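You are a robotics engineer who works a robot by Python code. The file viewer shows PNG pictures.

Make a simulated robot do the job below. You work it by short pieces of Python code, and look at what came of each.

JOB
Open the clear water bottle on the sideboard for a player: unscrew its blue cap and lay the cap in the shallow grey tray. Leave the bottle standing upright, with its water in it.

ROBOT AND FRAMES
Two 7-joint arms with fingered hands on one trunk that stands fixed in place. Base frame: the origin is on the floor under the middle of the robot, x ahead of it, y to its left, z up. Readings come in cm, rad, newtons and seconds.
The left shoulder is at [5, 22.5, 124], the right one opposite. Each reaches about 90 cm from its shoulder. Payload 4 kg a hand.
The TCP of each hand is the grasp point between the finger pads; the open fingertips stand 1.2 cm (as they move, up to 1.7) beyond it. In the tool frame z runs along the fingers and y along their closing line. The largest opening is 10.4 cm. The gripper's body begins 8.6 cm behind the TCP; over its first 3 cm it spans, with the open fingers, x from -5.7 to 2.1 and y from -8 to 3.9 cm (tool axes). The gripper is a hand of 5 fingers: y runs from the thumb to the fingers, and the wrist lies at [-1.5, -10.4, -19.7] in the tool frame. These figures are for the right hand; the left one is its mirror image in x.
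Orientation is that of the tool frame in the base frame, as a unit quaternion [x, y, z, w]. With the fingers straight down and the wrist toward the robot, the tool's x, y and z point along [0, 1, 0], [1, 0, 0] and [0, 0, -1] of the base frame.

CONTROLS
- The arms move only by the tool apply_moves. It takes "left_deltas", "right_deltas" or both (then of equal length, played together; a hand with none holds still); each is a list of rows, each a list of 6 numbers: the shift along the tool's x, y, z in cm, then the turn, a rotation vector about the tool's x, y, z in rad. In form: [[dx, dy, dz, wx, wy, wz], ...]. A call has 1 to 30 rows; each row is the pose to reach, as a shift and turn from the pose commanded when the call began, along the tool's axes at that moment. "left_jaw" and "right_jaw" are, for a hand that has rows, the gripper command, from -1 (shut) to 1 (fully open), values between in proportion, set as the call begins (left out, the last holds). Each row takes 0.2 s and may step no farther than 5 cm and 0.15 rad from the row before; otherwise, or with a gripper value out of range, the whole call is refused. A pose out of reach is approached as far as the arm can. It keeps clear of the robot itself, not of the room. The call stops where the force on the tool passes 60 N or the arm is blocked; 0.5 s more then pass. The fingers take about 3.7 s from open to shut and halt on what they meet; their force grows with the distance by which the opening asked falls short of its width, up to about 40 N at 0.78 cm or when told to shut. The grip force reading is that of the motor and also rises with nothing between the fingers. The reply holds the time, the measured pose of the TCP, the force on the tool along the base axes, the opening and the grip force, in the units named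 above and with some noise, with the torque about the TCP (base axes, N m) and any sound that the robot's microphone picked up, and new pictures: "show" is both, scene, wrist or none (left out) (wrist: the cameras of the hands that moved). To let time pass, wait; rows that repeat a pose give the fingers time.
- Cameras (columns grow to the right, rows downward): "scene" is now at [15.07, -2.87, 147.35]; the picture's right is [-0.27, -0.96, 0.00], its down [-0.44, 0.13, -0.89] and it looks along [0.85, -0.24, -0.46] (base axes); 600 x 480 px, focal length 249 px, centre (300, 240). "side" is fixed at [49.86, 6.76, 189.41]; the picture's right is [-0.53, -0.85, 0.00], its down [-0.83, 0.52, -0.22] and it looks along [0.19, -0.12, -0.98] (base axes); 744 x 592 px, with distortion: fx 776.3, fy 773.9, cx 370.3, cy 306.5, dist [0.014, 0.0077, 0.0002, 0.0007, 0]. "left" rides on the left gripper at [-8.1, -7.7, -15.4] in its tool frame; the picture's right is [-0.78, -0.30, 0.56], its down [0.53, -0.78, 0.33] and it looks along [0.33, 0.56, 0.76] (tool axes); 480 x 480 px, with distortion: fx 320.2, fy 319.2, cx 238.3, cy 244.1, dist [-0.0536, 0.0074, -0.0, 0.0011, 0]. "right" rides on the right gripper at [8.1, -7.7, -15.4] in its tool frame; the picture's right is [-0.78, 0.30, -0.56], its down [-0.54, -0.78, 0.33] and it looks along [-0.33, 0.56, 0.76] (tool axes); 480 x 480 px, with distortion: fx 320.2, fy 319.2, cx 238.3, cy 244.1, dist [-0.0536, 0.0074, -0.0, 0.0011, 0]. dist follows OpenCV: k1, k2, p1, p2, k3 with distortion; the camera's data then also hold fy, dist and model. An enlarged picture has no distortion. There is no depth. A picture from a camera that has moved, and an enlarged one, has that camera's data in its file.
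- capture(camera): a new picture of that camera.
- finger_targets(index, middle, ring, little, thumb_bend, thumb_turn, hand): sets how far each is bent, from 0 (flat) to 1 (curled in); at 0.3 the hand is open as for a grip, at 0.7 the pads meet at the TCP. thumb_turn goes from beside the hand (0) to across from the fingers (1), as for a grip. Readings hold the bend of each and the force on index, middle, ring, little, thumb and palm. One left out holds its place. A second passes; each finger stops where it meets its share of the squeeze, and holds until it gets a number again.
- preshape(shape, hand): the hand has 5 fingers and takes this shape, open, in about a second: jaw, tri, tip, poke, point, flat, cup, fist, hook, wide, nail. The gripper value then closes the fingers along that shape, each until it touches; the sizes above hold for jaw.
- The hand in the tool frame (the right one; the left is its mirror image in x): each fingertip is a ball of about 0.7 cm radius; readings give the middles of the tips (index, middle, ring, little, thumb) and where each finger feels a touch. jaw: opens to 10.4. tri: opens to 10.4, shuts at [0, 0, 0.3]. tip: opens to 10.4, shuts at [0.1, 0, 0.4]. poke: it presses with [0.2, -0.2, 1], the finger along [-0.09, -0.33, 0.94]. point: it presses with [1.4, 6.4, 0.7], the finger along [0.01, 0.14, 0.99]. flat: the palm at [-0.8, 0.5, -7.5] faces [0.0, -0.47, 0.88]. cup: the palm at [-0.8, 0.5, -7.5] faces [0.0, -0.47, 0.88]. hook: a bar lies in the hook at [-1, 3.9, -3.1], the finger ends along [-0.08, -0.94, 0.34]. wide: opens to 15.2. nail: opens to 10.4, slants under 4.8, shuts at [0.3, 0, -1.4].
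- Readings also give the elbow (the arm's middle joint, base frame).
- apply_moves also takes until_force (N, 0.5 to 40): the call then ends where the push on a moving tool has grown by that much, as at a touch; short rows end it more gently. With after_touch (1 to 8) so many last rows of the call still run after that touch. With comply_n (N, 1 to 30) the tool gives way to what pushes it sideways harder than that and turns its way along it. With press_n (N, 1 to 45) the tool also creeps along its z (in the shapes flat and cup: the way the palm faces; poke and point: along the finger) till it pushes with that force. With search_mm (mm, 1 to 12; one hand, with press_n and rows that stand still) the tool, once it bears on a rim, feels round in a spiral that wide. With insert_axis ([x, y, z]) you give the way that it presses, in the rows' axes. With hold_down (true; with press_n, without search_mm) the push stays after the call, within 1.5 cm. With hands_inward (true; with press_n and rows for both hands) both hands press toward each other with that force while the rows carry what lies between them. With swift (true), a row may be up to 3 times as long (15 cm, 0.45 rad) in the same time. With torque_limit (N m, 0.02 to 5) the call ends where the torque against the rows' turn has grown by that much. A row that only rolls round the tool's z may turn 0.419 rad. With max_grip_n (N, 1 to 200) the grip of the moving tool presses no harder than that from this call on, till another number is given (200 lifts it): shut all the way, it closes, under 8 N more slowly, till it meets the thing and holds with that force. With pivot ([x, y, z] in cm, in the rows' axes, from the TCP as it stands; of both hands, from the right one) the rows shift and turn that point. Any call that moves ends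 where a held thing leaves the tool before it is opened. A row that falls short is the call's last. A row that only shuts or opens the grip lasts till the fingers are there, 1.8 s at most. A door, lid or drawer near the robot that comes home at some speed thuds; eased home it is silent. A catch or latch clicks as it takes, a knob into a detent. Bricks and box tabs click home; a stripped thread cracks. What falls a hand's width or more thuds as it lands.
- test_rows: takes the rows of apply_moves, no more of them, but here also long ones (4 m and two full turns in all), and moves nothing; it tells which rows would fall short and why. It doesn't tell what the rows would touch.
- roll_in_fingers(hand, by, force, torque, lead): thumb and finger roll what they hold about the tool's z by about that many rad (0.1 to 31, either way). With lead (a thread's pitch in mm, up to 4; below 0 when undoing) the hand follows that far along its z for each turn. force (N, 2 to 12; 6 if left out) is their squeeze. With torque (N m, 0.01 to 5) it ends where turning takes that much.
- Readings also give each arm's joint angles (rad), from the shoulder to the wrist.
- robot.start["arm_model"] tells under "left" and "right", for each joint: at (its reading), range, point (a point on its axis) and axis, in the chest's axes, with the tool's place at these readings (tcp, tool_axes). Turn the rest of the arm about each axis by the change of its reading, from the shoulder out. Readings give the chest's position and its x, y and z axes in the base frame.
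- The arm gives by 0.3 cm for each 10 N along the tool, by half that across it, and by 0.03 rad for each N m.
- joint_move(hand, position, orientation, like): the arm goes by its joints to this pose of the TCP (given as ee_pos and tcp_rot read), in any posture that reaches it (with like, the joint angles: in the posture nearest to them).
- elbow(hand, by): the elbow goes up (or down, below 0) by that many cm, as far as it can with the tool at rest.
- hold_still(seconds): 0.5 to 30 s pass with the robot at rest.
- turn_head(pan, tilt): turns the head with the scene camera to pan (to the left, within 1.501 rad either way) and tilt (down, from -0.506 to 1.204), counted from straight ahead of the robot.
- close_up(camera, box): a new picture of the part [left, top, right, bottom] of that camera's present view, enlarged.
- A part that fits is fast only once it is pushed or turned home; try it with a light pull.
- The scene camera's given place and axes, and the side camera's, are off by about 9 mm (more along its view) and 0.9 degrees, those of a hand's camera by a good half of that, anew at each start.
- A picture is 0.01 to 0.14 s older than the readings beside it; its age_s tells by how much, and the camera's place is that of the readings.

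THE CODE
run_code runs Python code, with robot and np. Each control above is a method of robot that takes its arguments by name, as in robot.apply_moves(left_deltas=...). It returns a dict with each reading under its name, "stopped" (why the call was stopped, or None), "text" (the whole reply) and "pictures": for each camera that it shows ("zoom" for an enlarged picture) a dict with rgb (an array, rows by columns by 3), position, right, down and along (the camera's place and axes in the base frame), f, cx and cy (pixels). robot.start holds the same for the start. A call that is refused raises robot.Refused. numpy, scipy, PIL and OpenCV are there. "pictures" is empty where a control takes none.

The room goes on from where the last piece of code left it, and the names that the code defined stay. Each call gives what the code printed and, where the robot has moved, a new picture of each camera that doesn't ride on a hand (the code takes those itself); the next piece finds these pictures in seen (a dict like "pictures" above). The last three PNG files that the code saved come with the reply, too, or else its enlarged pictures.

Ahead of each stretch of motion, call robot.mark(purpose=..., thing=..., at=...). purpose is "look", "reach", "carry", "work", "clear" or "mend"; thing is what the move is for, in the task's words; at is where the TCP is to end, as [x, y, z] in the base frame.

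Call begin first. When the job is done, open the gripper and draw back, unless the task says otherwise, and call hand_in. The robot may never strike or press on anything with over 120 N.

Request:
begin()

```text
The code runs in /workdir/runs/start0.
time: 0.0
left_ee_pos: [56.33, 23.43, 118.44]
left_tcp_rot: [0.706, 0.708, 0.0, 0.0]
left_contact_force: [-0.4, 0.2, 0.3]
left_torque: [0.02, 0.03, -0.03]
left_gripper_width: 10.34
left_grasp_force: 0.0
left_shape: jaw
left_bend: [0.3, 0.3, 0.3, 0.3, 0.3, 0.97]
left_finger forces: [0.1, 0.1, 0.1, 0.0, 0.1, 0.1]
left_fingertips: [[-0.6, 5.85, 0.23], [1.17, 5.89, 0.42], [2.78, 5.97, -0.07], [4.3, 5.65, -1.92], [0.05, -5.9, 0.16]]
left_joint angles: [1.316, 0.801, -0.789, 1.883, 1.026, -1.777, 0.784]
left_elbow: [29.84, 46.67, 118.97]
right_ee_pos: [53.78, -21.01, 127.23]
right_tcp_rot: [0.707, 0.707, 0.001, -0.001]
right_contact_force: [0.3, -1.1, -0.5]
right_torque: [-0.03, 0.01, 0.0]
right_gripper_width: 10.38
right_grasp_force: 0.0
right_shape: jaw
right_bend: [0.3, 0.3, 0.3, 0.3, 0.3, 0.97]
right_finger forces: [0.0, 0.0, 0.0, 0.0, 0.1, 0.0]
right_fingertips: [[0.69, 5.76, 0.26], [-1.12, 5.9, 0.42], [-2.8, 5.89, 0.05], [-4.28, 5.63, -1.91], [0.1, -5.83, 0.27]]
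right_joint angles: [1.96, 0.871, -1.379, 1.827, -1.73, 1.607, -2.203]
right_elbow: [27.02, -47.71, 133.54]
chest position: [-0.11, -0.02, 124.04]
chest axes: [[1.0, 0.0, 0.0], [0.0, 1.0, 0.0], [0.0, 0.0, 1.0]]
head pan, tilt: [-0.278, 0.482]
at 0 s; pictures: scene, side
```

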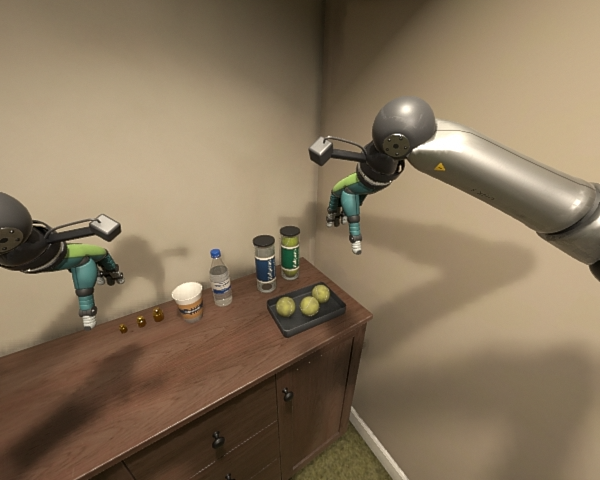

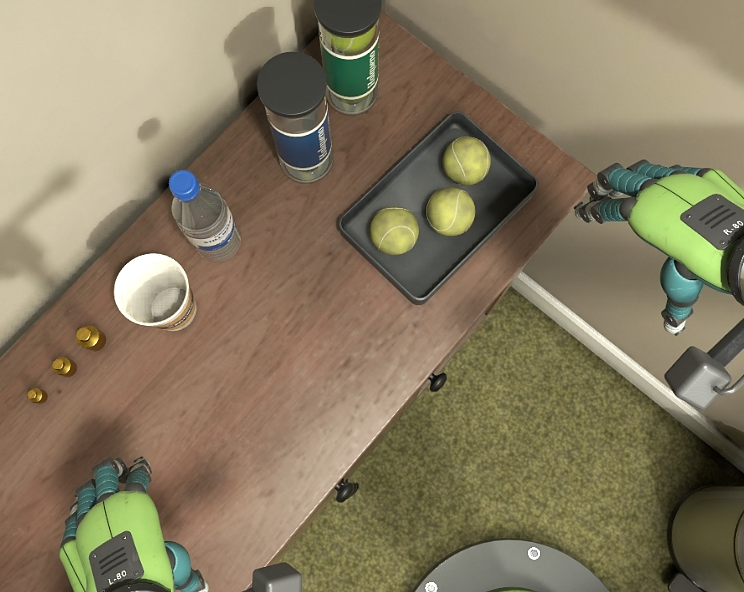

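```python
import numpy as np, json
from PIL import Image
s=robot.start
print(s.keys())
for k,p in s['pictures'].items():
    print(k,{a:b for a,b in p.items() if a!='rgb'})
print(json.dumps(s['arm_model'],default=lambda o:np.array(o).tolist()))
z1=robot.close_up(camera='scene',box=[160,220,280,330])
z2=robot.close_up(camera='side',box=[140,150,280,280])
z3=robot.close_up(camera='side',box=[320,90,560,320])
for z in (z1,z2,z3):
    p=z['pictures']['zoom'];print({a:b for a,b in p.items() if a!='rgb'},p['rgb'].shape)
```

```text
dict_keys(['stopped', 'text', 'time', 'left_ee_pos', 'left_tcp_rot', 'left_contact_force', 'left_torque', 'left_gripper_width', 'left_grasp_force', 'left_shape', 'left_bend', 'left_finger forces', 'left_fingertips', 'left_joint angles', 'left_elbow', 'right_ee_pos', 'right_tcp_rot', 'right_contact_force', 'right_torque', 'right_gripper_width', 'right_grasp_force', 'right_shape', 'right_bend', 'right_finger forces', 'right_fingertips', 'right_joint angles', 'right_elbow', 'chest position', 'chest axes', 'head pan, tilt', 'pictures', 'arm_model'])
scene {'position': array([ 15.07,  -2.87, 147.35]), 'right': array([-0.2739, -0.9618,  0.    ]), 'down': array([-0.4449,  0.1267, -0.8866]), 'along': array([ 0.8527, -0.2428, -0.4626]), 'f': 248.7, 'cx': 300.0, 'cy': 240.0, 'age_s': 0.037}
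right {'position': array([ 46.21, -12.92, 142.65]), 'right': array([ 0.2956, -0.777 ,  0.5558]), 'down': array([-0.7777, -0.5336, -0.3325]), 'along': array([ 0.5549, -0.334 , -0.7619]), 'f': 320.2, 'cx': 238.3, 'cy': 244.1, 'fy': 319.2, 'dist': array([-0.0536,  0.0074, -0.    ,  0.0011,  0.    ]), 'model': 'radial', 'age_s': 0.021}
left {'position': array([ 48.68,  15.41, 133.83]), 'right': array([-0.2963, -0.7761, -0.5567]), 'down': array([-0.7747,  0.5362, -0.3353]), 'along': array([ 0.5586,  0.3319, -0.7601]), 'f': 320.2, 'cx': 238.3, 'cy': 244.1, 'fy': 319.2, 'dist': array([-0.0536,  0.0074, -0.    ,  0.0011,  0.    ]), 'model': 'radial', 'age_s': 0.046}
side {'position': array([ 49.86,   6.76, 189.41]), 'right': array([-0.5292, -0.8485,  0.    ]), 'down': array([-0.8275,  0.5161, -0.2212]), 'along': array([ 0.1877, -0.1171, -0.9752]), 'f': 776.3, 'cx': 370.3, 'cy': 306.5, 'fy': 773.9, 'dist': array([0.014 , 0.0077, 0.0002, 0.0007, 0.    ]), 'model': 'radial', 'age_s': 0.078}
{"left": {"at": [1.31633, 0.80111, -0.78854, 1.88304, 1.02643, -1.77657, 0.78295], "range": [[-1.15192, 2.96706], [-0.40143, 2.56563], [-2.56563, 2.56563], [0.03491, 2.51327], [-2.86234, 2.86234], [-2.00713, 2.00713], [-3.00197, 3.00197]], "point": [[5.0, 15.5, 0.0], [5.0, 22.5, 0.0], [12.07, 30.04, -1.84], [29.91, 46.65, -5.03], [36.16, 40.42, 1.12], [45.84, 24.93, 14.15], [49.15, 24.93, 9.76]], "axis": [[0.0, -1.0, 0.0], [0.2518, 0.0, 0.9678], [-0.6735, -0.7181, 0.1752], [0.3112, -0.4905, -0.814], [-0.4312, 0.6904, -0.5809], [-0.5633, -0.7089, -0.4244], [-0.6019, 0.0001, 0.7986]], "slides": [false, false, false, false, false, false, false], "tcp": [56.28, 23.42, -5.57], "tool_axes": [[0.0, 1.0, -0.0002], [1.0, 0.0, 0.0001], [0.0001, -0.0002, -1.0]]}, "right": {"at": [1.9607, 0.87074, -1.37846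, 1.82719, -1.73049, 1.60745, -2.20243], "range": [[-1.15192, 2.96706], [-0.40143, 2.56563], [-2.56563, 2.56563], [0.03491, 2.51327], [-2.86234, 2.86234], [-2.00713, 2.00713], [-3.00197, 3.00197]], "point": [[5.0, -15.5, 0.0], [5.0, -22.5, 0.0], [11.26, -30.53, 2.57], [27.1, -48.0, 9.5], [33.32, -40.65, 14.27], [43.43, -22.57, 22.91], [46.74, -22.58, 18.51]], "axis": [[0.0, -1.0, 0.0], [0.3801, 0.0, -0.9249], [0.5959, -0.7648, 0.2449], [-0.5083, -0.1231, 0.8523], [0.4503, 0.8057, 0.3849], [-0.6439, 0.5917, -0.4851], [0.6016, 0.0, -0.7988]], "slides": [false, false, false, false, false, false, false], "tcp": [53.87, -21.07, 3.18], "tool_axes": [[0.0013, 1.0, 0.0009], [1.0, -0.0013, -0.0002], [-0.0002, 0.0009, -1.0]]}}
{'position': array([ 15.07,  -2.87, 147.35]), 'right': array([-0.2739, -0.9618,  0.    ]), 'down': array([-0.4449,  0.1267, -0.8866]), 'along': array([ 0.8527, -0.2428, -0.4626]), 'f': 1085.0, 'cx': 649.1, 'cy': 87.3, 'age_s': 0.037} (480, 600, 3)
{'position': array([ 49.86,   6.76, 189.41]), 'right': array([-0.5292, -0.8485,  0.    ]), 'down': array([-0.8275,  0.5161, -0.2212]), 'along': array([ 0.1877, -0.1171, -0.9752]), 'f': 3514.5, 'cx': 1097.2, 'cy': 710.2, 'age_s': 0.078} (590, 744, 3)
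{'position': array([ 49.86,   6.76, 189.41]), 'right': array([-0.5292, -0.8485,  0.    ]), 'down': array([-0.8275,  0.5161, -0.2212]), 'along': array([ 0.1877, -0.1171, -0.9752]), 'f': 1987.2, 'cx': 193.8, 'cy': 555.3, 'age_s': 0.078} (590, 744, 3)
at 0 s; pictures: 002_zoom.png, 003_zoom.png, 004_zoom.png
```

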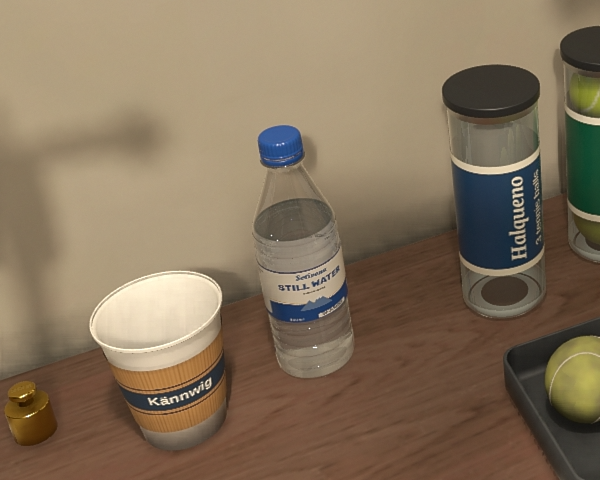

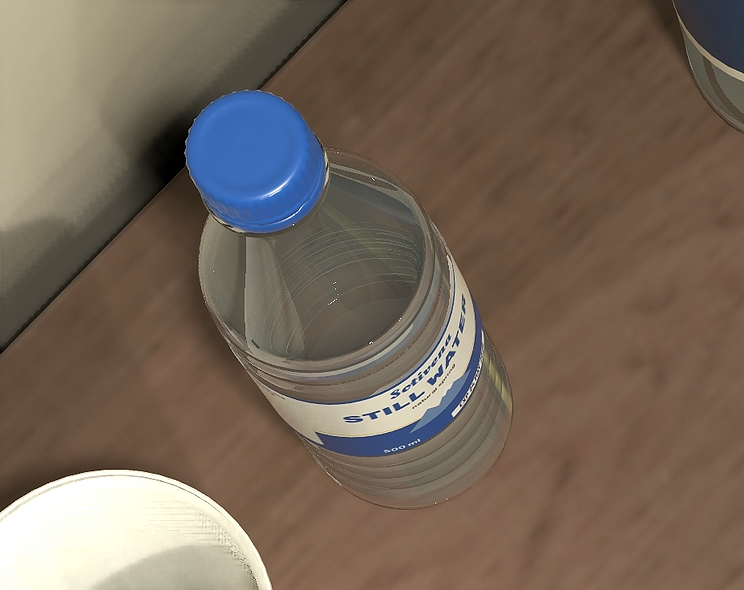

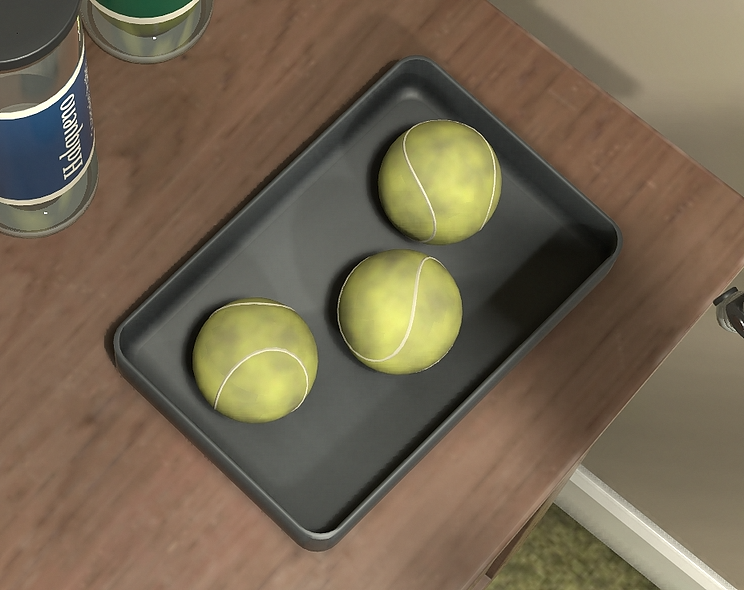

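```python
import cv2
from scipy.spatial.transform import Rotation as Rot
def ray(p,u,v):
    fx=p['f'];fy=p.get('fy',fx)
    if 'dist' in p and p['dist'] is not None:
        K=np.array([[fx,0,p['cx']],[0,fy,p['cy']],[0,0,1.]])
        x,y=cv2.undistortPoints(np.array([[[u,v]]],float),K,np.array(p['dist'],float))[0,0]
    else:
        x=(u-p['cx'])/fx;y=(v-p['cy'])/fy
    d=x*np.array(p['right'])+y*np.array(p['down'])+np.array(p['along'])
    return np.array(p['position'],float),d/np.linalg.norm(d)
def proj(p,X):
    X=np.atleast_2d(np.array(X,float))-p['position']
    c=np.stack([X@p['right'],X@p['down'],X@p['along']],1)
    fx=p['f'];fy=p.get('fy',fx)
    K=np.array([[fx,0,p['cx']],[0,fy,p['cy']],[0,0,1.]])
    d=np.array(p['dist'],float) if 'dist' in p else np.zeros(5)
    return cv2.projectPoints(c,np.zeros(3),np.zeros(3),K,d)[0][:,0]
def tri(*rs):
    A=np.zeros((3,3));b=np.zeros(3)
    for o,d in rs:
        M=np.eye(3)-np.outer(d,d);A+=M;b+=M@o
    X=np.linalg.solve(A,b)
    return X,[round(float(np.linalg.norm(np.cross(X-o,d))),2) for o,d in rs]
def atz(r,z):
    o,d=r;return o+d*(z-o[2])/d[2]
np.set_printoptions(precision=2,suppress=True)
Z1,Z2,Z3=[z['pictures']['zoom'] for z in (z1,z2,z3)]
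SC=s['pictures']['scene'];SD=s['pictures']['side']
print('cap top',tri(ray(Z1,280,136),ray(Z2,247,146)))
print('can1 top',tri(ray(Z1,491,87),ray(SD,292,81)))
print('cup rim',tri(ray(Z1,156,310),ray(SD,152,290)))
print('corner',tri(ray(SC,373,317),ray(SD,596,176)))
print('backcorner',tri(ray(SC,305,259),ray(SD,377,8)))
print('tray c1',tri(ray(SC,285,334),ray(SD,419,303)))
print('tray c2',tri(ray(SC,347,309),ray(SD,537,183)))
print('tray c3',tri(ray(Z1,505,354),ray(SD,339,224)))
print('ball',tri(ray(SC,286,307),ray(SD,394,231)))
print('ball',tri(ray(SC,309.5,306),ray(SD,450,212)))
print('ball',tri(ray(SC,321,293),ray(SD,466,161)))
print('weight',tri(ray(Z1,21,388),ray(SD,84,333)))
L=robot.capture(camera='left')['pictures']['left'];Rr=robot.capture(camera='right')['pictures']['right']
Image.fromarray(np.hstack([L['rgb'],Rr['rgb']])).resize((1920,960),Image.LANCZOS).save('hands.png')
```

```text
cap top (array([ 89.52,   5.81, 106.78]), [1.43, 1.43])
can1 top (array([ 93.91, -10.9 , 106.33]), [1.06, 1.06])
cup rim (array([83.85, 15.78, 97.11]), [1.5, 1.5])
corner (array([ 69.22, -43.98,  84.41]), [0.33, 0.33])
backcorner (array([107.73, -31.07,  86.8 ]), [0.57, 0.57])
tray c1 (array([ 66.2 , -11.96,  89.  ]), [0.91, 0.91])
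tray c2 (array([ 72.13, -35.11,  87.59]), [0.54, 0.54])
tray c3 (array([81.16, -8.87, 89.47]), [1.13, 1.13])
ball (array([ 76.23, -14.48,  89.84]), [1.03, 1.03])
ball (array([ 74.41, -22.15,  90.02]), [0.88, 0.88])
ball (array([ 79.36, -27.99,  90.19]), [0.86, 0.86])
weight (array([85.87, 26.64, 90.66]), [1.57, 1.57])
at 0 s; pictures: hands.png
```

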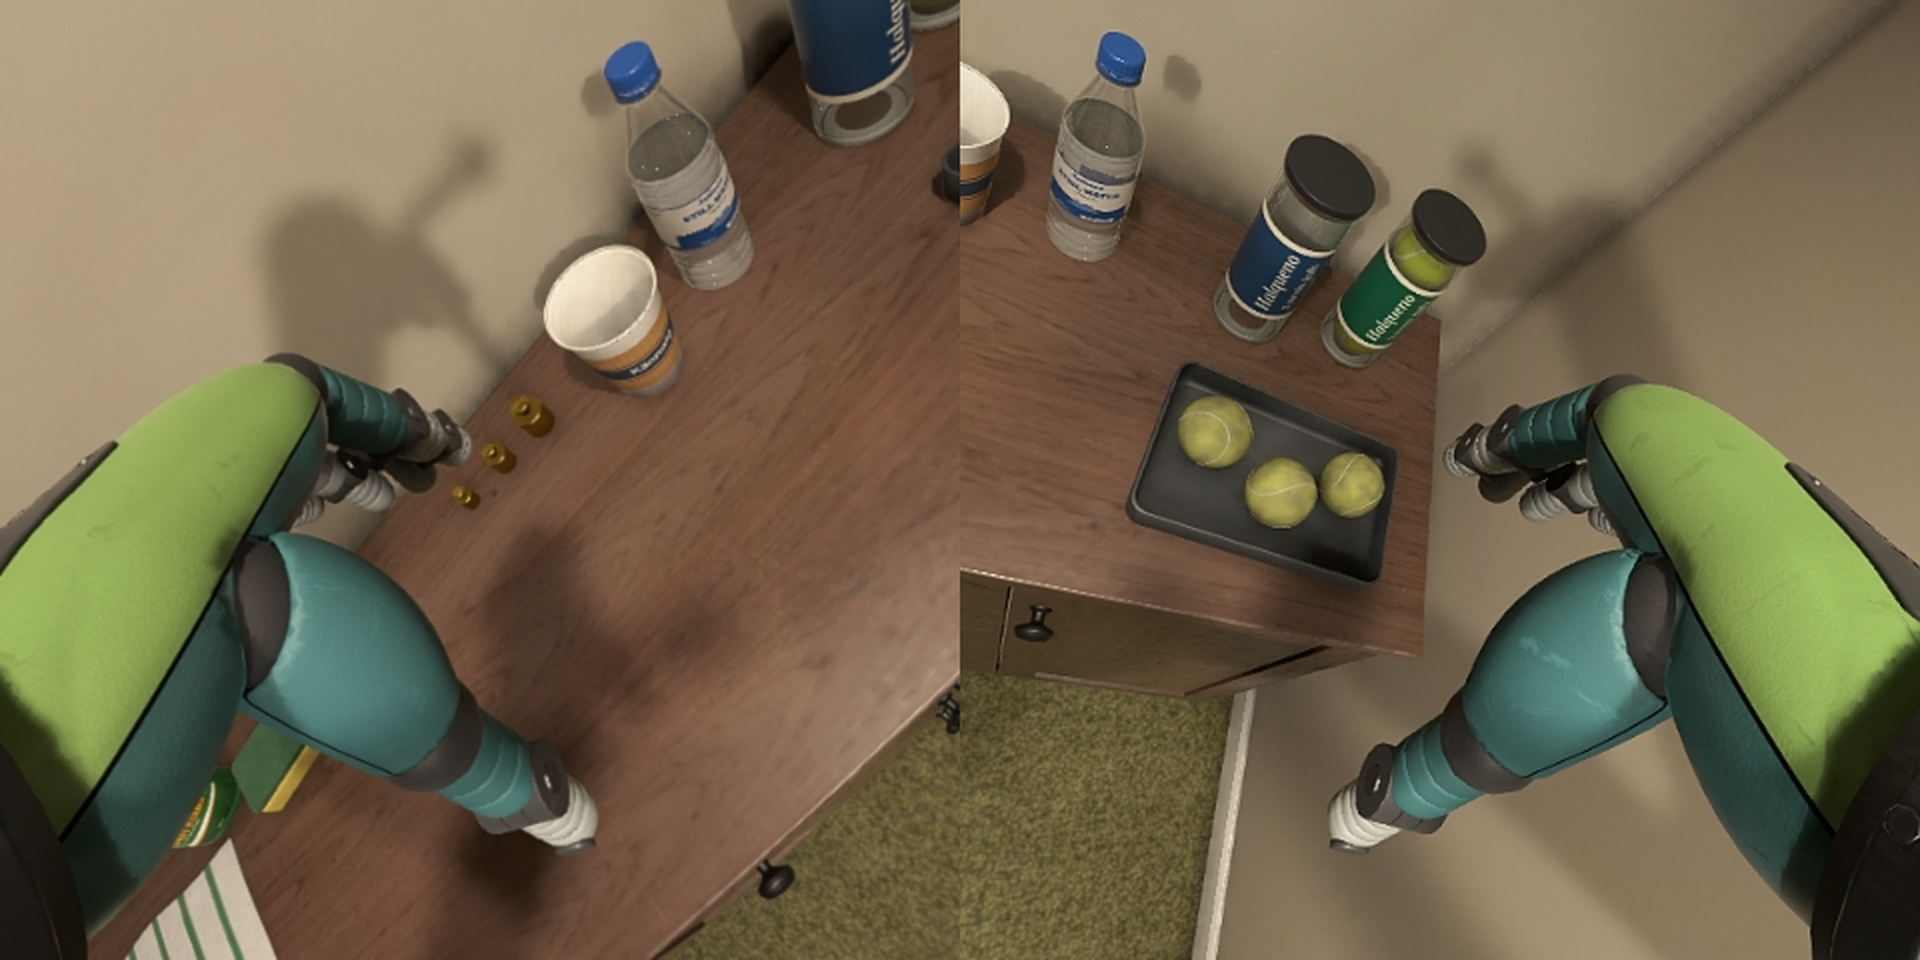

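```python
def cu(cam,box):
    return robot.close_up(camera=cam,box=[int(b) for b in box])['pictures']['zoom']
ZL1=cu('left',[260,0,420,160]); ZR1=cu('right',[0,0,160,160]); ZL2=cu('left',[205,110,365,270]); ZR2=cu('right',[70,150,250,330])
ZR3=cu('right',[115,45,275,205])
ZS2=cu('scene',[245,215,385,345])
print([z['rgb'].shape for z in (ZL1,ZR1,ZL2,ZR2,ZR3,ZS2)])
Image.fromarray(np.vstack([np.hstack([ZL1['rgb'],ZR1['rgb'],ZR3['rgb']]),np.hstack([ZL2['rgb'],ZR2['rgb'],ZR3['rgb']*0])])).save('a.png')
Image.fromarray(ZS2['rgb']).resize((1200,960),Image.LANCZOS).save('b.png')
Image.fromarray(SD['rgb']).resize((1488,1184),Image.LANCZOS).save('c.png')
```

```text
[(480, 480, 3), (480, 480, 3), (480, 480, 3), (480, 480, 3), (480, 480, 3), (480, 600, 3)]
at 0 s; pictures: a.png, b.png, c.png
```

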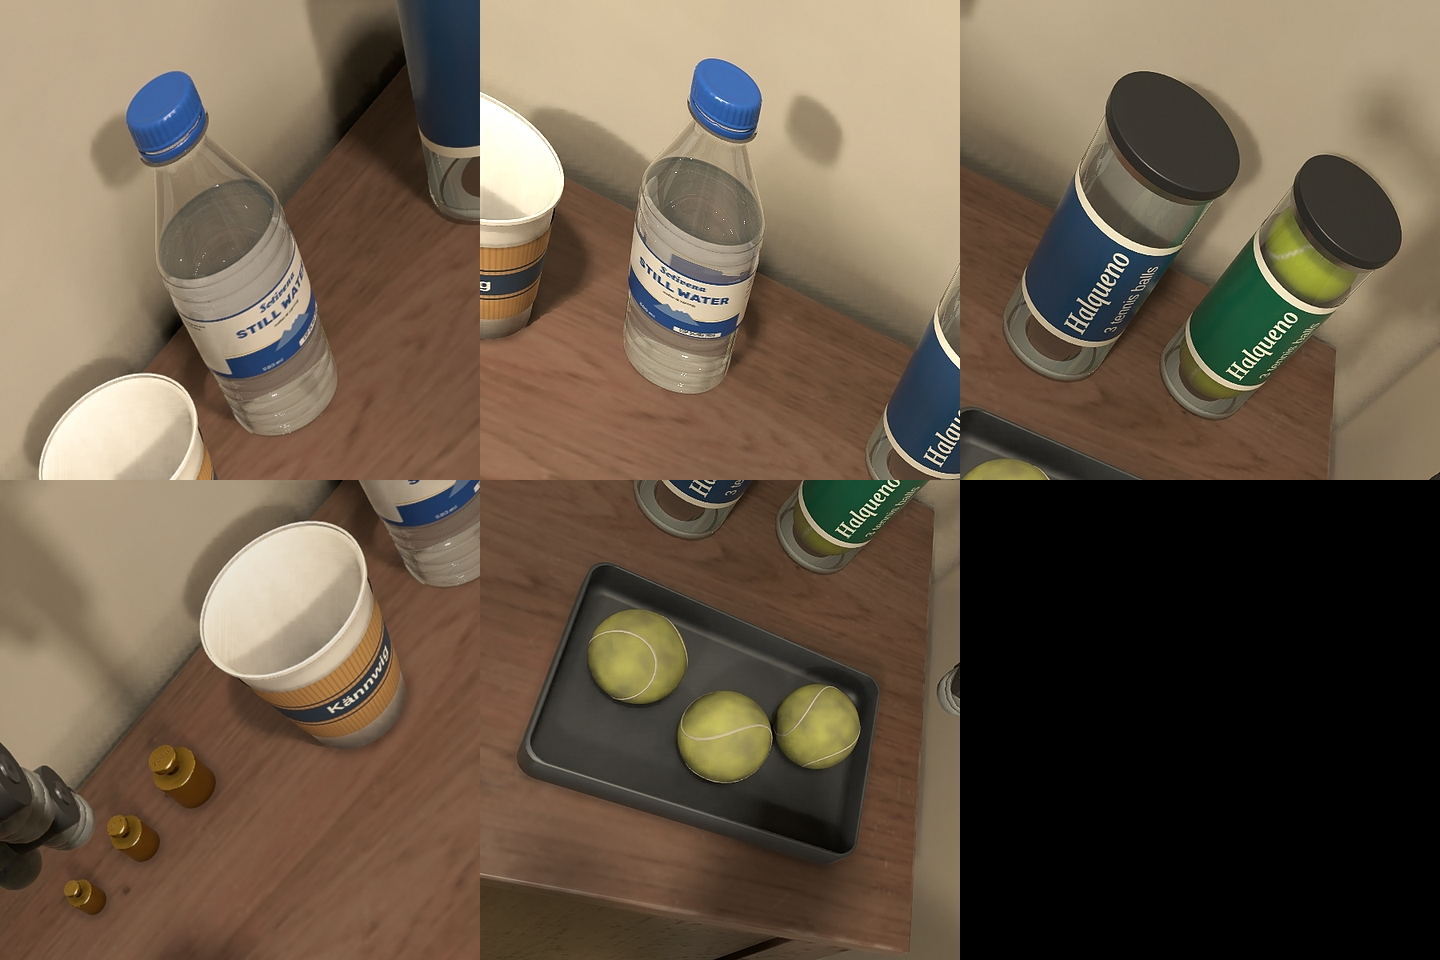

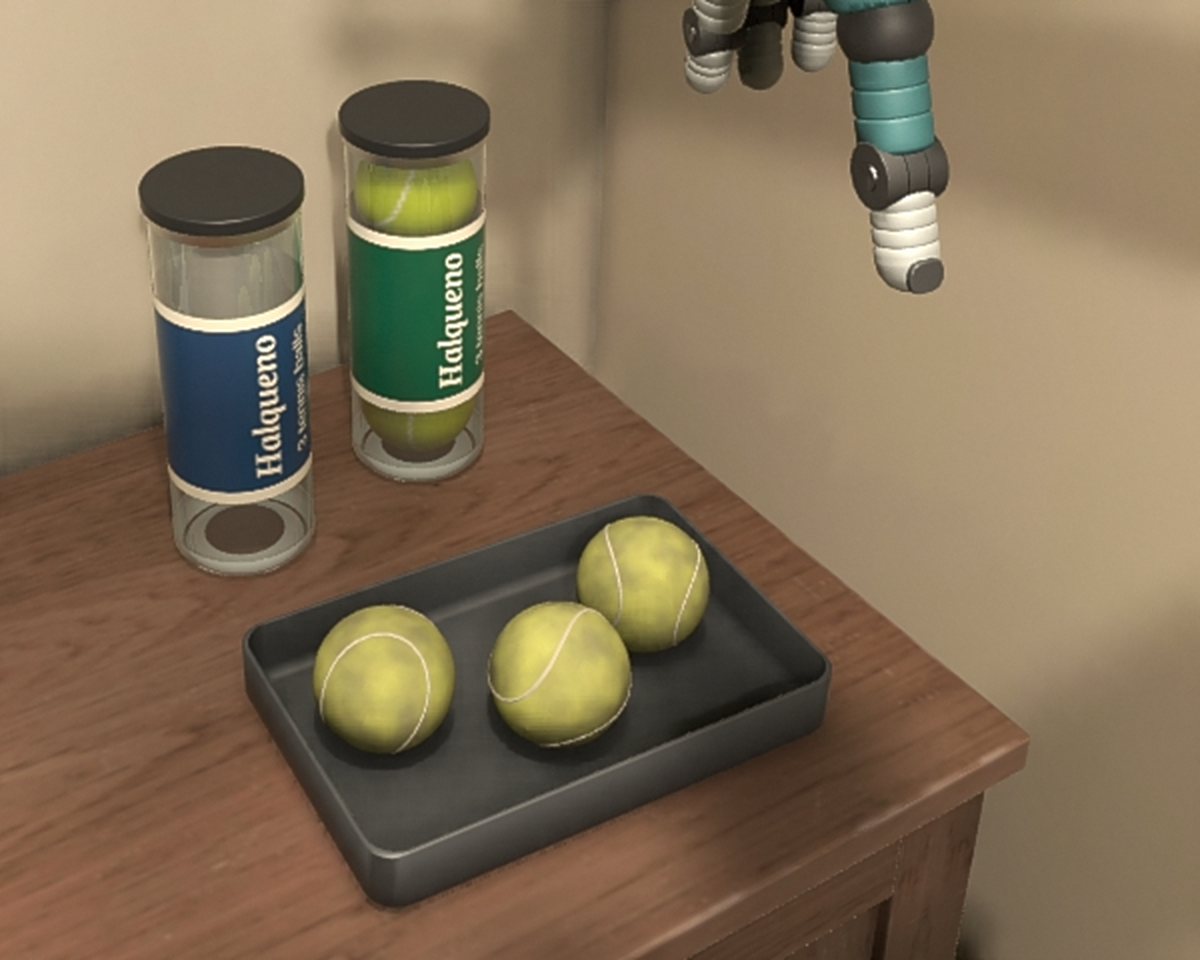

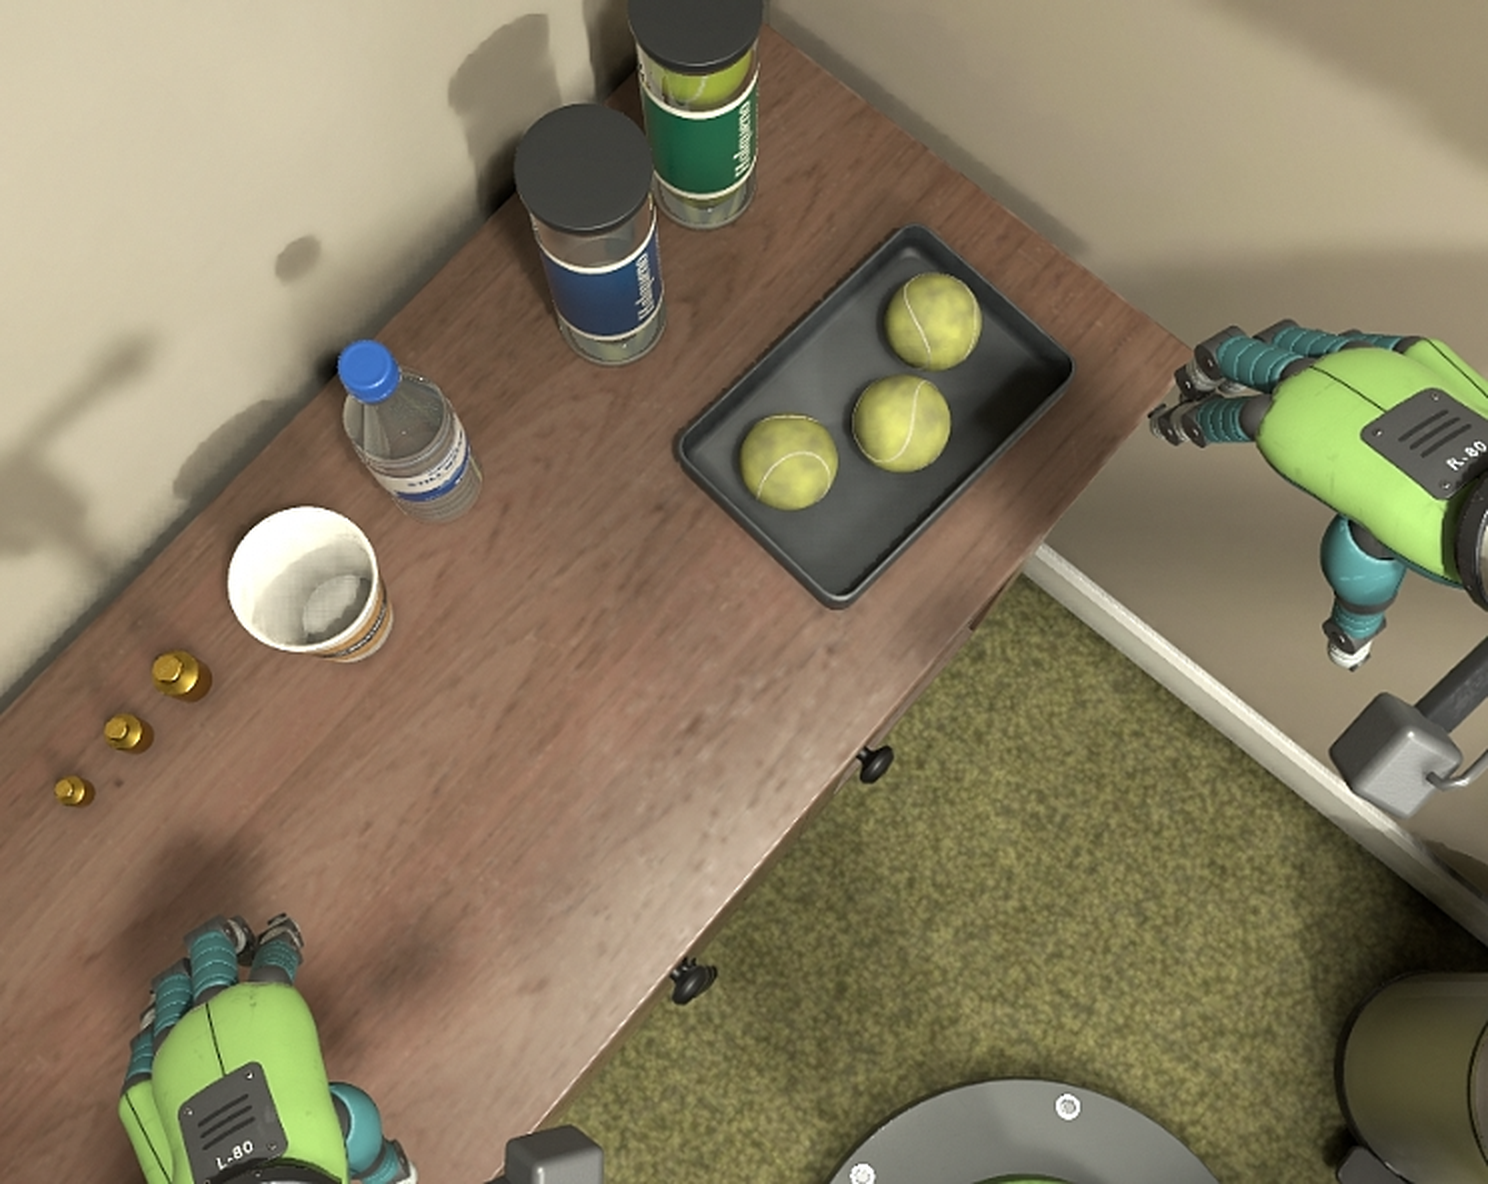

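```python
def pose(r,h): return np.array(r[h+'_ee_pos'],float),Rot.from_quat(r[h+'_tcp_rot'])
def tips(r,h):
    p,R=pose(r,h);return p+R.apply(np.array(r[h+'_fingertips']))
TL,TR=tips(s,'left'),tips(s,'right')
P0={'scene':SC,'side':SD,'left':L,'right':Rr}
items=[('scene',TL[4]),('scene',TL[0]),('scene',TR[4]),('scene',TR[0]),('side',TR[4]),('side',TR[0]),('side',TL[0]),('left',TL[4]),('left',TL[0]),('right',TR[4]),('right',TR[0])]
FZ=[];ims=[]
for cam,X in items:
    u,v=proj(P0[cam],X)[0]
    h=45
    z=cu(cam,[u-h,v-h,u+h,v+h]);FZ.append(z)
    uu,vv=proj(z,X)[0]
    x0,y0=int(round(uu))-100,int(round(vv))-100
    im=cv2.resize(np.ascontiguousarray(z['rgb'][y0:y0+200,x0:x0+200]),(400,400),interpolation=cv2.INTER_CUBIC)
    rr=0.7*z['f']/((X-z['position'])@z['along'])*2
    cv2.circle(im,(200,200),int(rr),(255,0,0),1);cv2.circle(im,(200,200),2,(255,0,0),-1)
    ims.append(im);z['o']=(x0,y0)
ims.append(ims[0]*0)
Image.fromarray(np.vstack([np.hstack(ims[i:i+4]) for i in (0,4,8)])).save('a.png')
```

```text
at 0 s; pictures: a.png
```

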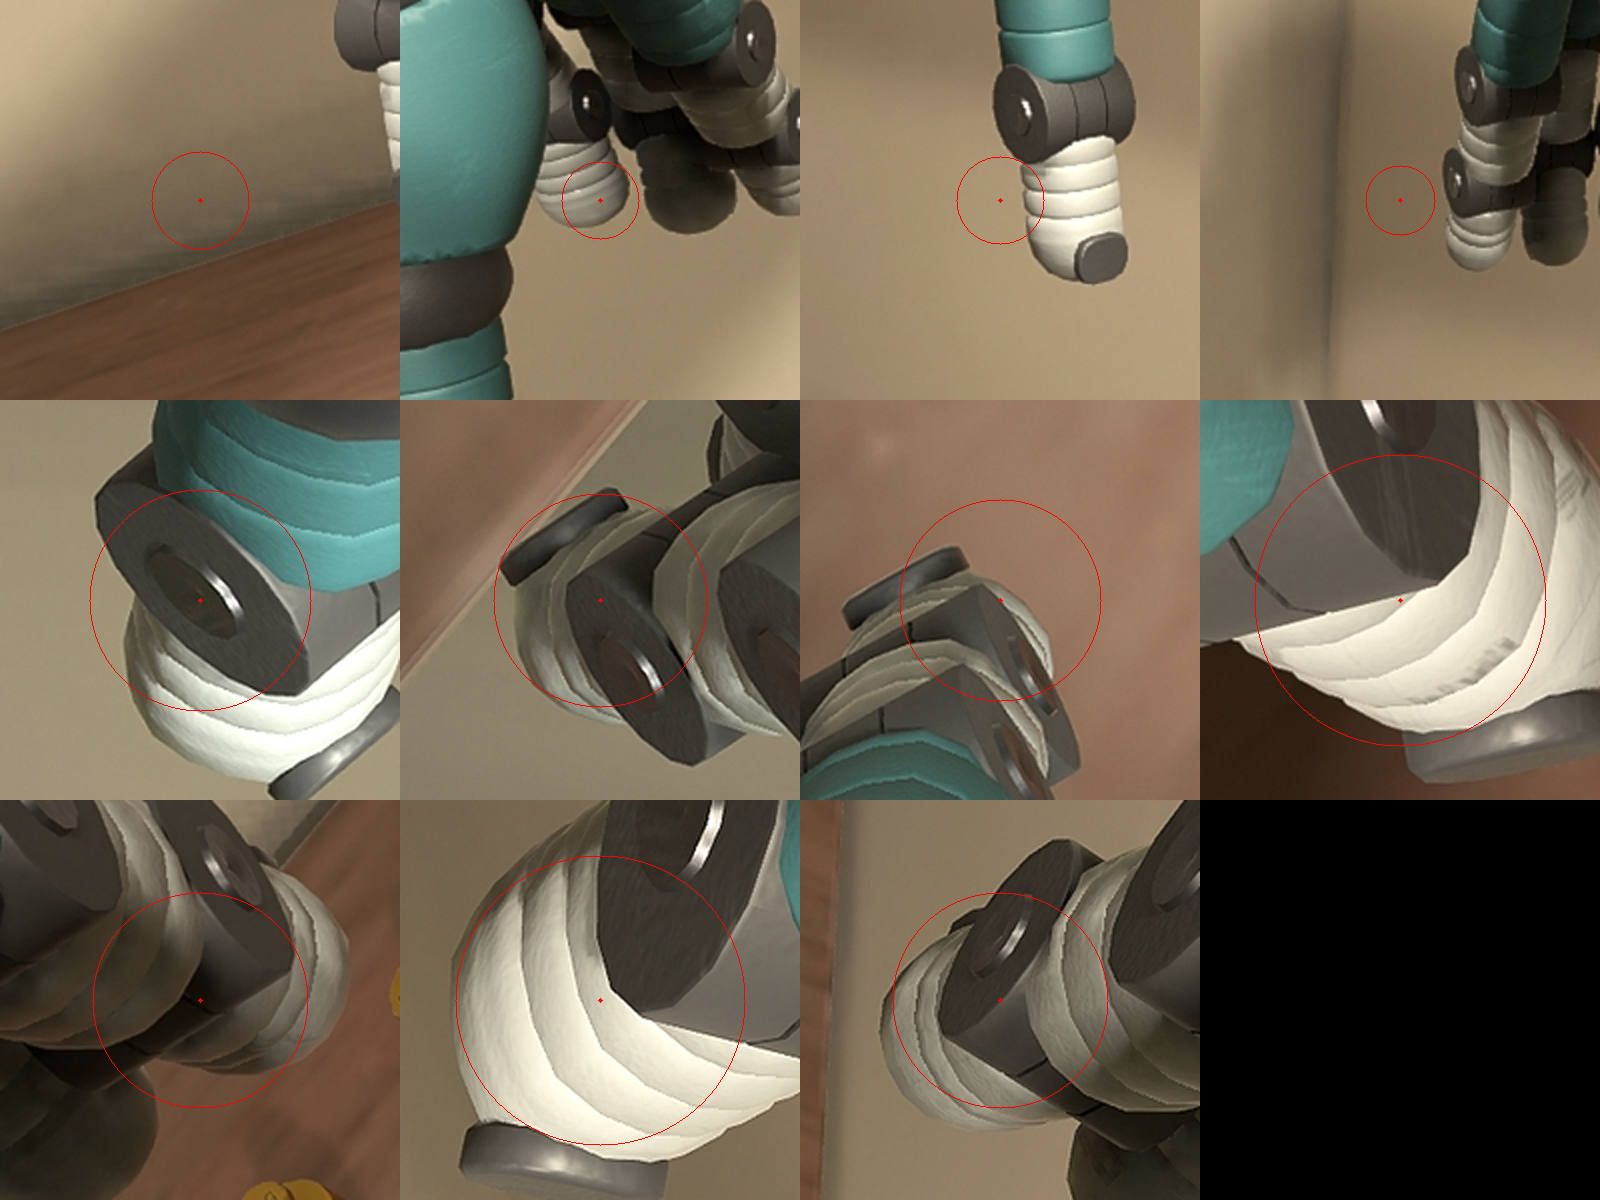

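```python
from scipy.optimize import least_squares
def nrm(p,u,v):
    o,d=ray(p,u,v);M=np.stack([p['right'],p['down'],p['along']]);c=np.linalg.solve(M.T,d);return c[:2]/c[2]
obs=[]  # cam, pic, name, uv, sigma(rad)
def add(cam,p,name,u,v,sp=1.5): obs.append((cam,{k:p[k] for k in ('position','right','down','along')},name,nrm(p,u,v),max(sp/p['f'],0.0008)))
add('scene',Z1,'cap',280,136);add('side',Z2,'cap',247,146,4);add('left',ZL1,'cap',159,98);add('right',ZR1,'cap',728-480,83)
add('scene',ZS2,'can1',222/2,184/2);add('side',SD,'can1',583/2,163/2,1);add('right',ZR3,'can1',1175-960,131)
add('scene',ZS2,'can2',415/2,113/2);add('right',ZR3,'can2',1350-960,208)
add('scene',Z1,'cup',156,310);add('side',SD,'cup',304/2,580/2,1);add('left',ZL2,'cup',285,600-480,2.5)
for n,a,b,c in [('b1',(384,679),(255,360),(637,656)),('b2',(560,674),(400,312),(725,736)),('b3',(643,584),(440,182),(818,726))]:
    add('scene',ZS2,n,a[0]/2,a[1]/2);add('side',Z3,n,*b,2);add('right',ZR2,n,c[0]-480,c[1]-480)
add('scene',ZS2,'corner',1029/2,738/2);add('right',ZR2,'corner',910-480,952-480)
add('scene',ZS2,'bcorner',512/2,310/2);add('right',ZR3,'bcorner',1336-960,348)
for n,a,b,c in [('t1',(388,856),(320,541),(523,757)),('t2',(830,666),(622,240),(853,851)),('t3',(652,494),(412,57),(877,683)),('t4',(246,635),(115,345),(597,564))]:
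    add('scene',ZS2,n,a[0]/2,a[1]/2,4);add('side',Z3,n,*b,6);add('right',ZR2,n,c[0]-480,c[1]-480,4)
add('scene',Z1,'w1',21,388);add('side',SD,'w1',170/2,667/2,1);add('left',ZL2,'w1',162,757-480)
add('side',SD,'w2',117/2,727/2,1);add('left',ZL2,'w2',117,825-480)
add('side',SD,'w3',64/2,788/2,1);add('left',ZL2,'w3',72,888-480)
known={}
for i,(x,y) in {0:(428,170),1:(375,185),2:(275,238),3:(277,238),4:(235,275),5:(220,218),6:(155,272),8:(242,168),9:(195,200),10:(185,225)}.items():
    z=FZ[i];add(items[i][0],z,'k%d'%i,z['o'][0]+x/2,z['o'][1]+y/2,10 if i in(0,) else (4 if items[i][0]=='scene' else 8));known['k%d'%i]=items[i][1]
cams=['scene','side','left','right']
def corr(p,c):
    M=np.stack([p['right'],p['down'],p['along']],1)
    M2=M@Rot.from_rotvec(c[3:]).as_matrix()
    q=dict(p);q['position']=np.array(p['position'])+M@c[:3];q['right'],q['down'],q['along']=M2.T
    return q
def bundle():
    names=sorted({o[2] for o in obs}-set(known))
    def f(x):
        C=x[:24].reshape(4,6);X=dict(zip(names,x[24:].reshape(-1,3)));X.update(known)
        r=[]
        for cam,p,n,uv,sg in obs:
            q=corr(p,C[cams.index(cam)]);d=X[n]-q['position']
            r+=list((np.array([d@q['right'],d@q['down']])/(d@q['along'])-uv)/sg)
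        for i in range(4):
            k=1 if i<2 else 0.55
            r+=list(C[i,:3]/(k*np.array([.6,.6,1.2])))+list(C[i,3:]/(k*0.011))
        r+=[(X['b1'][2]-X['b2'][2])/.05,(X['b1'][2]-X['b3'][2])/.05,(X['corner'][2]-X['bcorner'][2])/.1,(X['can1'][2]-X['can2'][2])/.3]
        return np.array(r)
    x0=np.r_[np.zeros(24),np.tile([80,0,90.],len(names))]
    sol=least_squares(f,x0,loss='soft_l1')
    C=dict(zip(cams,sol.x[:24].reshape(4,6)));X=dict(zip(names,sol.x[24:].reshape(-1,3)))
    return C,X,sol
C,X,sol=bundle()
for c in C: print(c,C[c][:3],np.degrees(C[c][3:]))
for n in X: print(n,X[n])
print([(o[0],o[2],np.round(sol.fun[2*i:2*i+2],1).tolist()) for i,o in enumerate(obs) if abs(sol.fun[2*i:2*i+2]).max()>1.2])
```

```text
scene [-1.11 -0.73 -1.83] [-0.22 -0.6  -0.67]
side [ 0.17 -0.39  0.9 ] [-0.06 -0.05 -0.03]
left [-0.23  0.18  0.1 ] [ 0.02 -0.04  0.12]
right [ 0.08 -0.   -0.29] [0.4  0.09 0.4 ]
b1 [ 76.27 -13.53  90.3 ]
b2 [ 74.53 -21.36  90.3 ]
b3 [ 79.46 -27.12  90.3 ]
bcorner [111.55 -29.56  86.33]
can1 [ 93.02  -9.57 107.52]
can2 [ 98.21 -20.33 107.58]
cap [ 88.85   6.85 107.77]
corner [ 68.99 -42.67  86.33]
cup [83.39 16.72 97.58]
t1 [ 66.25 -11.33  90.23]
t2 [ 71.7  -33.37  90.59]
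t3 [ 86.38 -30.07  89.93]
t4 [80.92 -7.92 90.08]
w1 [85.26 27.6  91.04]
w2 [83.99 32.48 89.82]
w3 [82.51 37.26 89.11]
[('left', 'cup', [-1.2, -0.3])]
at 0 s; pictures: none, as the robot has not moved
```

```python
def cc(cam,p): return corr(p,C[cam])
ZB={'scene':cu('scene',[190,245,255,310]),'left':cu('left',[275,15,410,150]),'right':cu('right',[10,10,135,135]),'side':Z2}
B0=X['cap'].copy()
def circ(c,r,z,n=60):
    t=np.linspace(0,2*np.pi,n);return np.stack([c[0]+r*np.cos(t),c[1]+r*np.sin(t),np.full(n,z)],1)
def draw(p,curves,k=2,col=(255,0,0)):
    im=cv2.resize(np.ascontiguousarray(p['rgb']),None,fx=k,fy=k,interpolation=cv2.INTER_CUBIC)
    for cv in curves:
        cv2.polylines(im,[np.round(proj(p,cv)*k*8).astype(np.int32)],False,col,1,cv2.LINE_AA,3)
    return im
prof=[(1.55,107.75),(1.55,106.2),(3.25,101),(3.25,97),(3.25,87)]
ims=[draw(cc(c,ZB[c]),[circ(B0,r,z) for r,z in prof]+[circ(X['cup'],4.7,97.58)]) for c in ('scene','left','right','side')]
Image.fromarray(np.hstack([ims[0][:,250:900],ims[1][:,100:800],ims[2][:,150:750]])).save('a.png')
Image.fromarray(ims[3]).save('b.png')
```

```text
at 0 s; pictures: a.png, b.png
```

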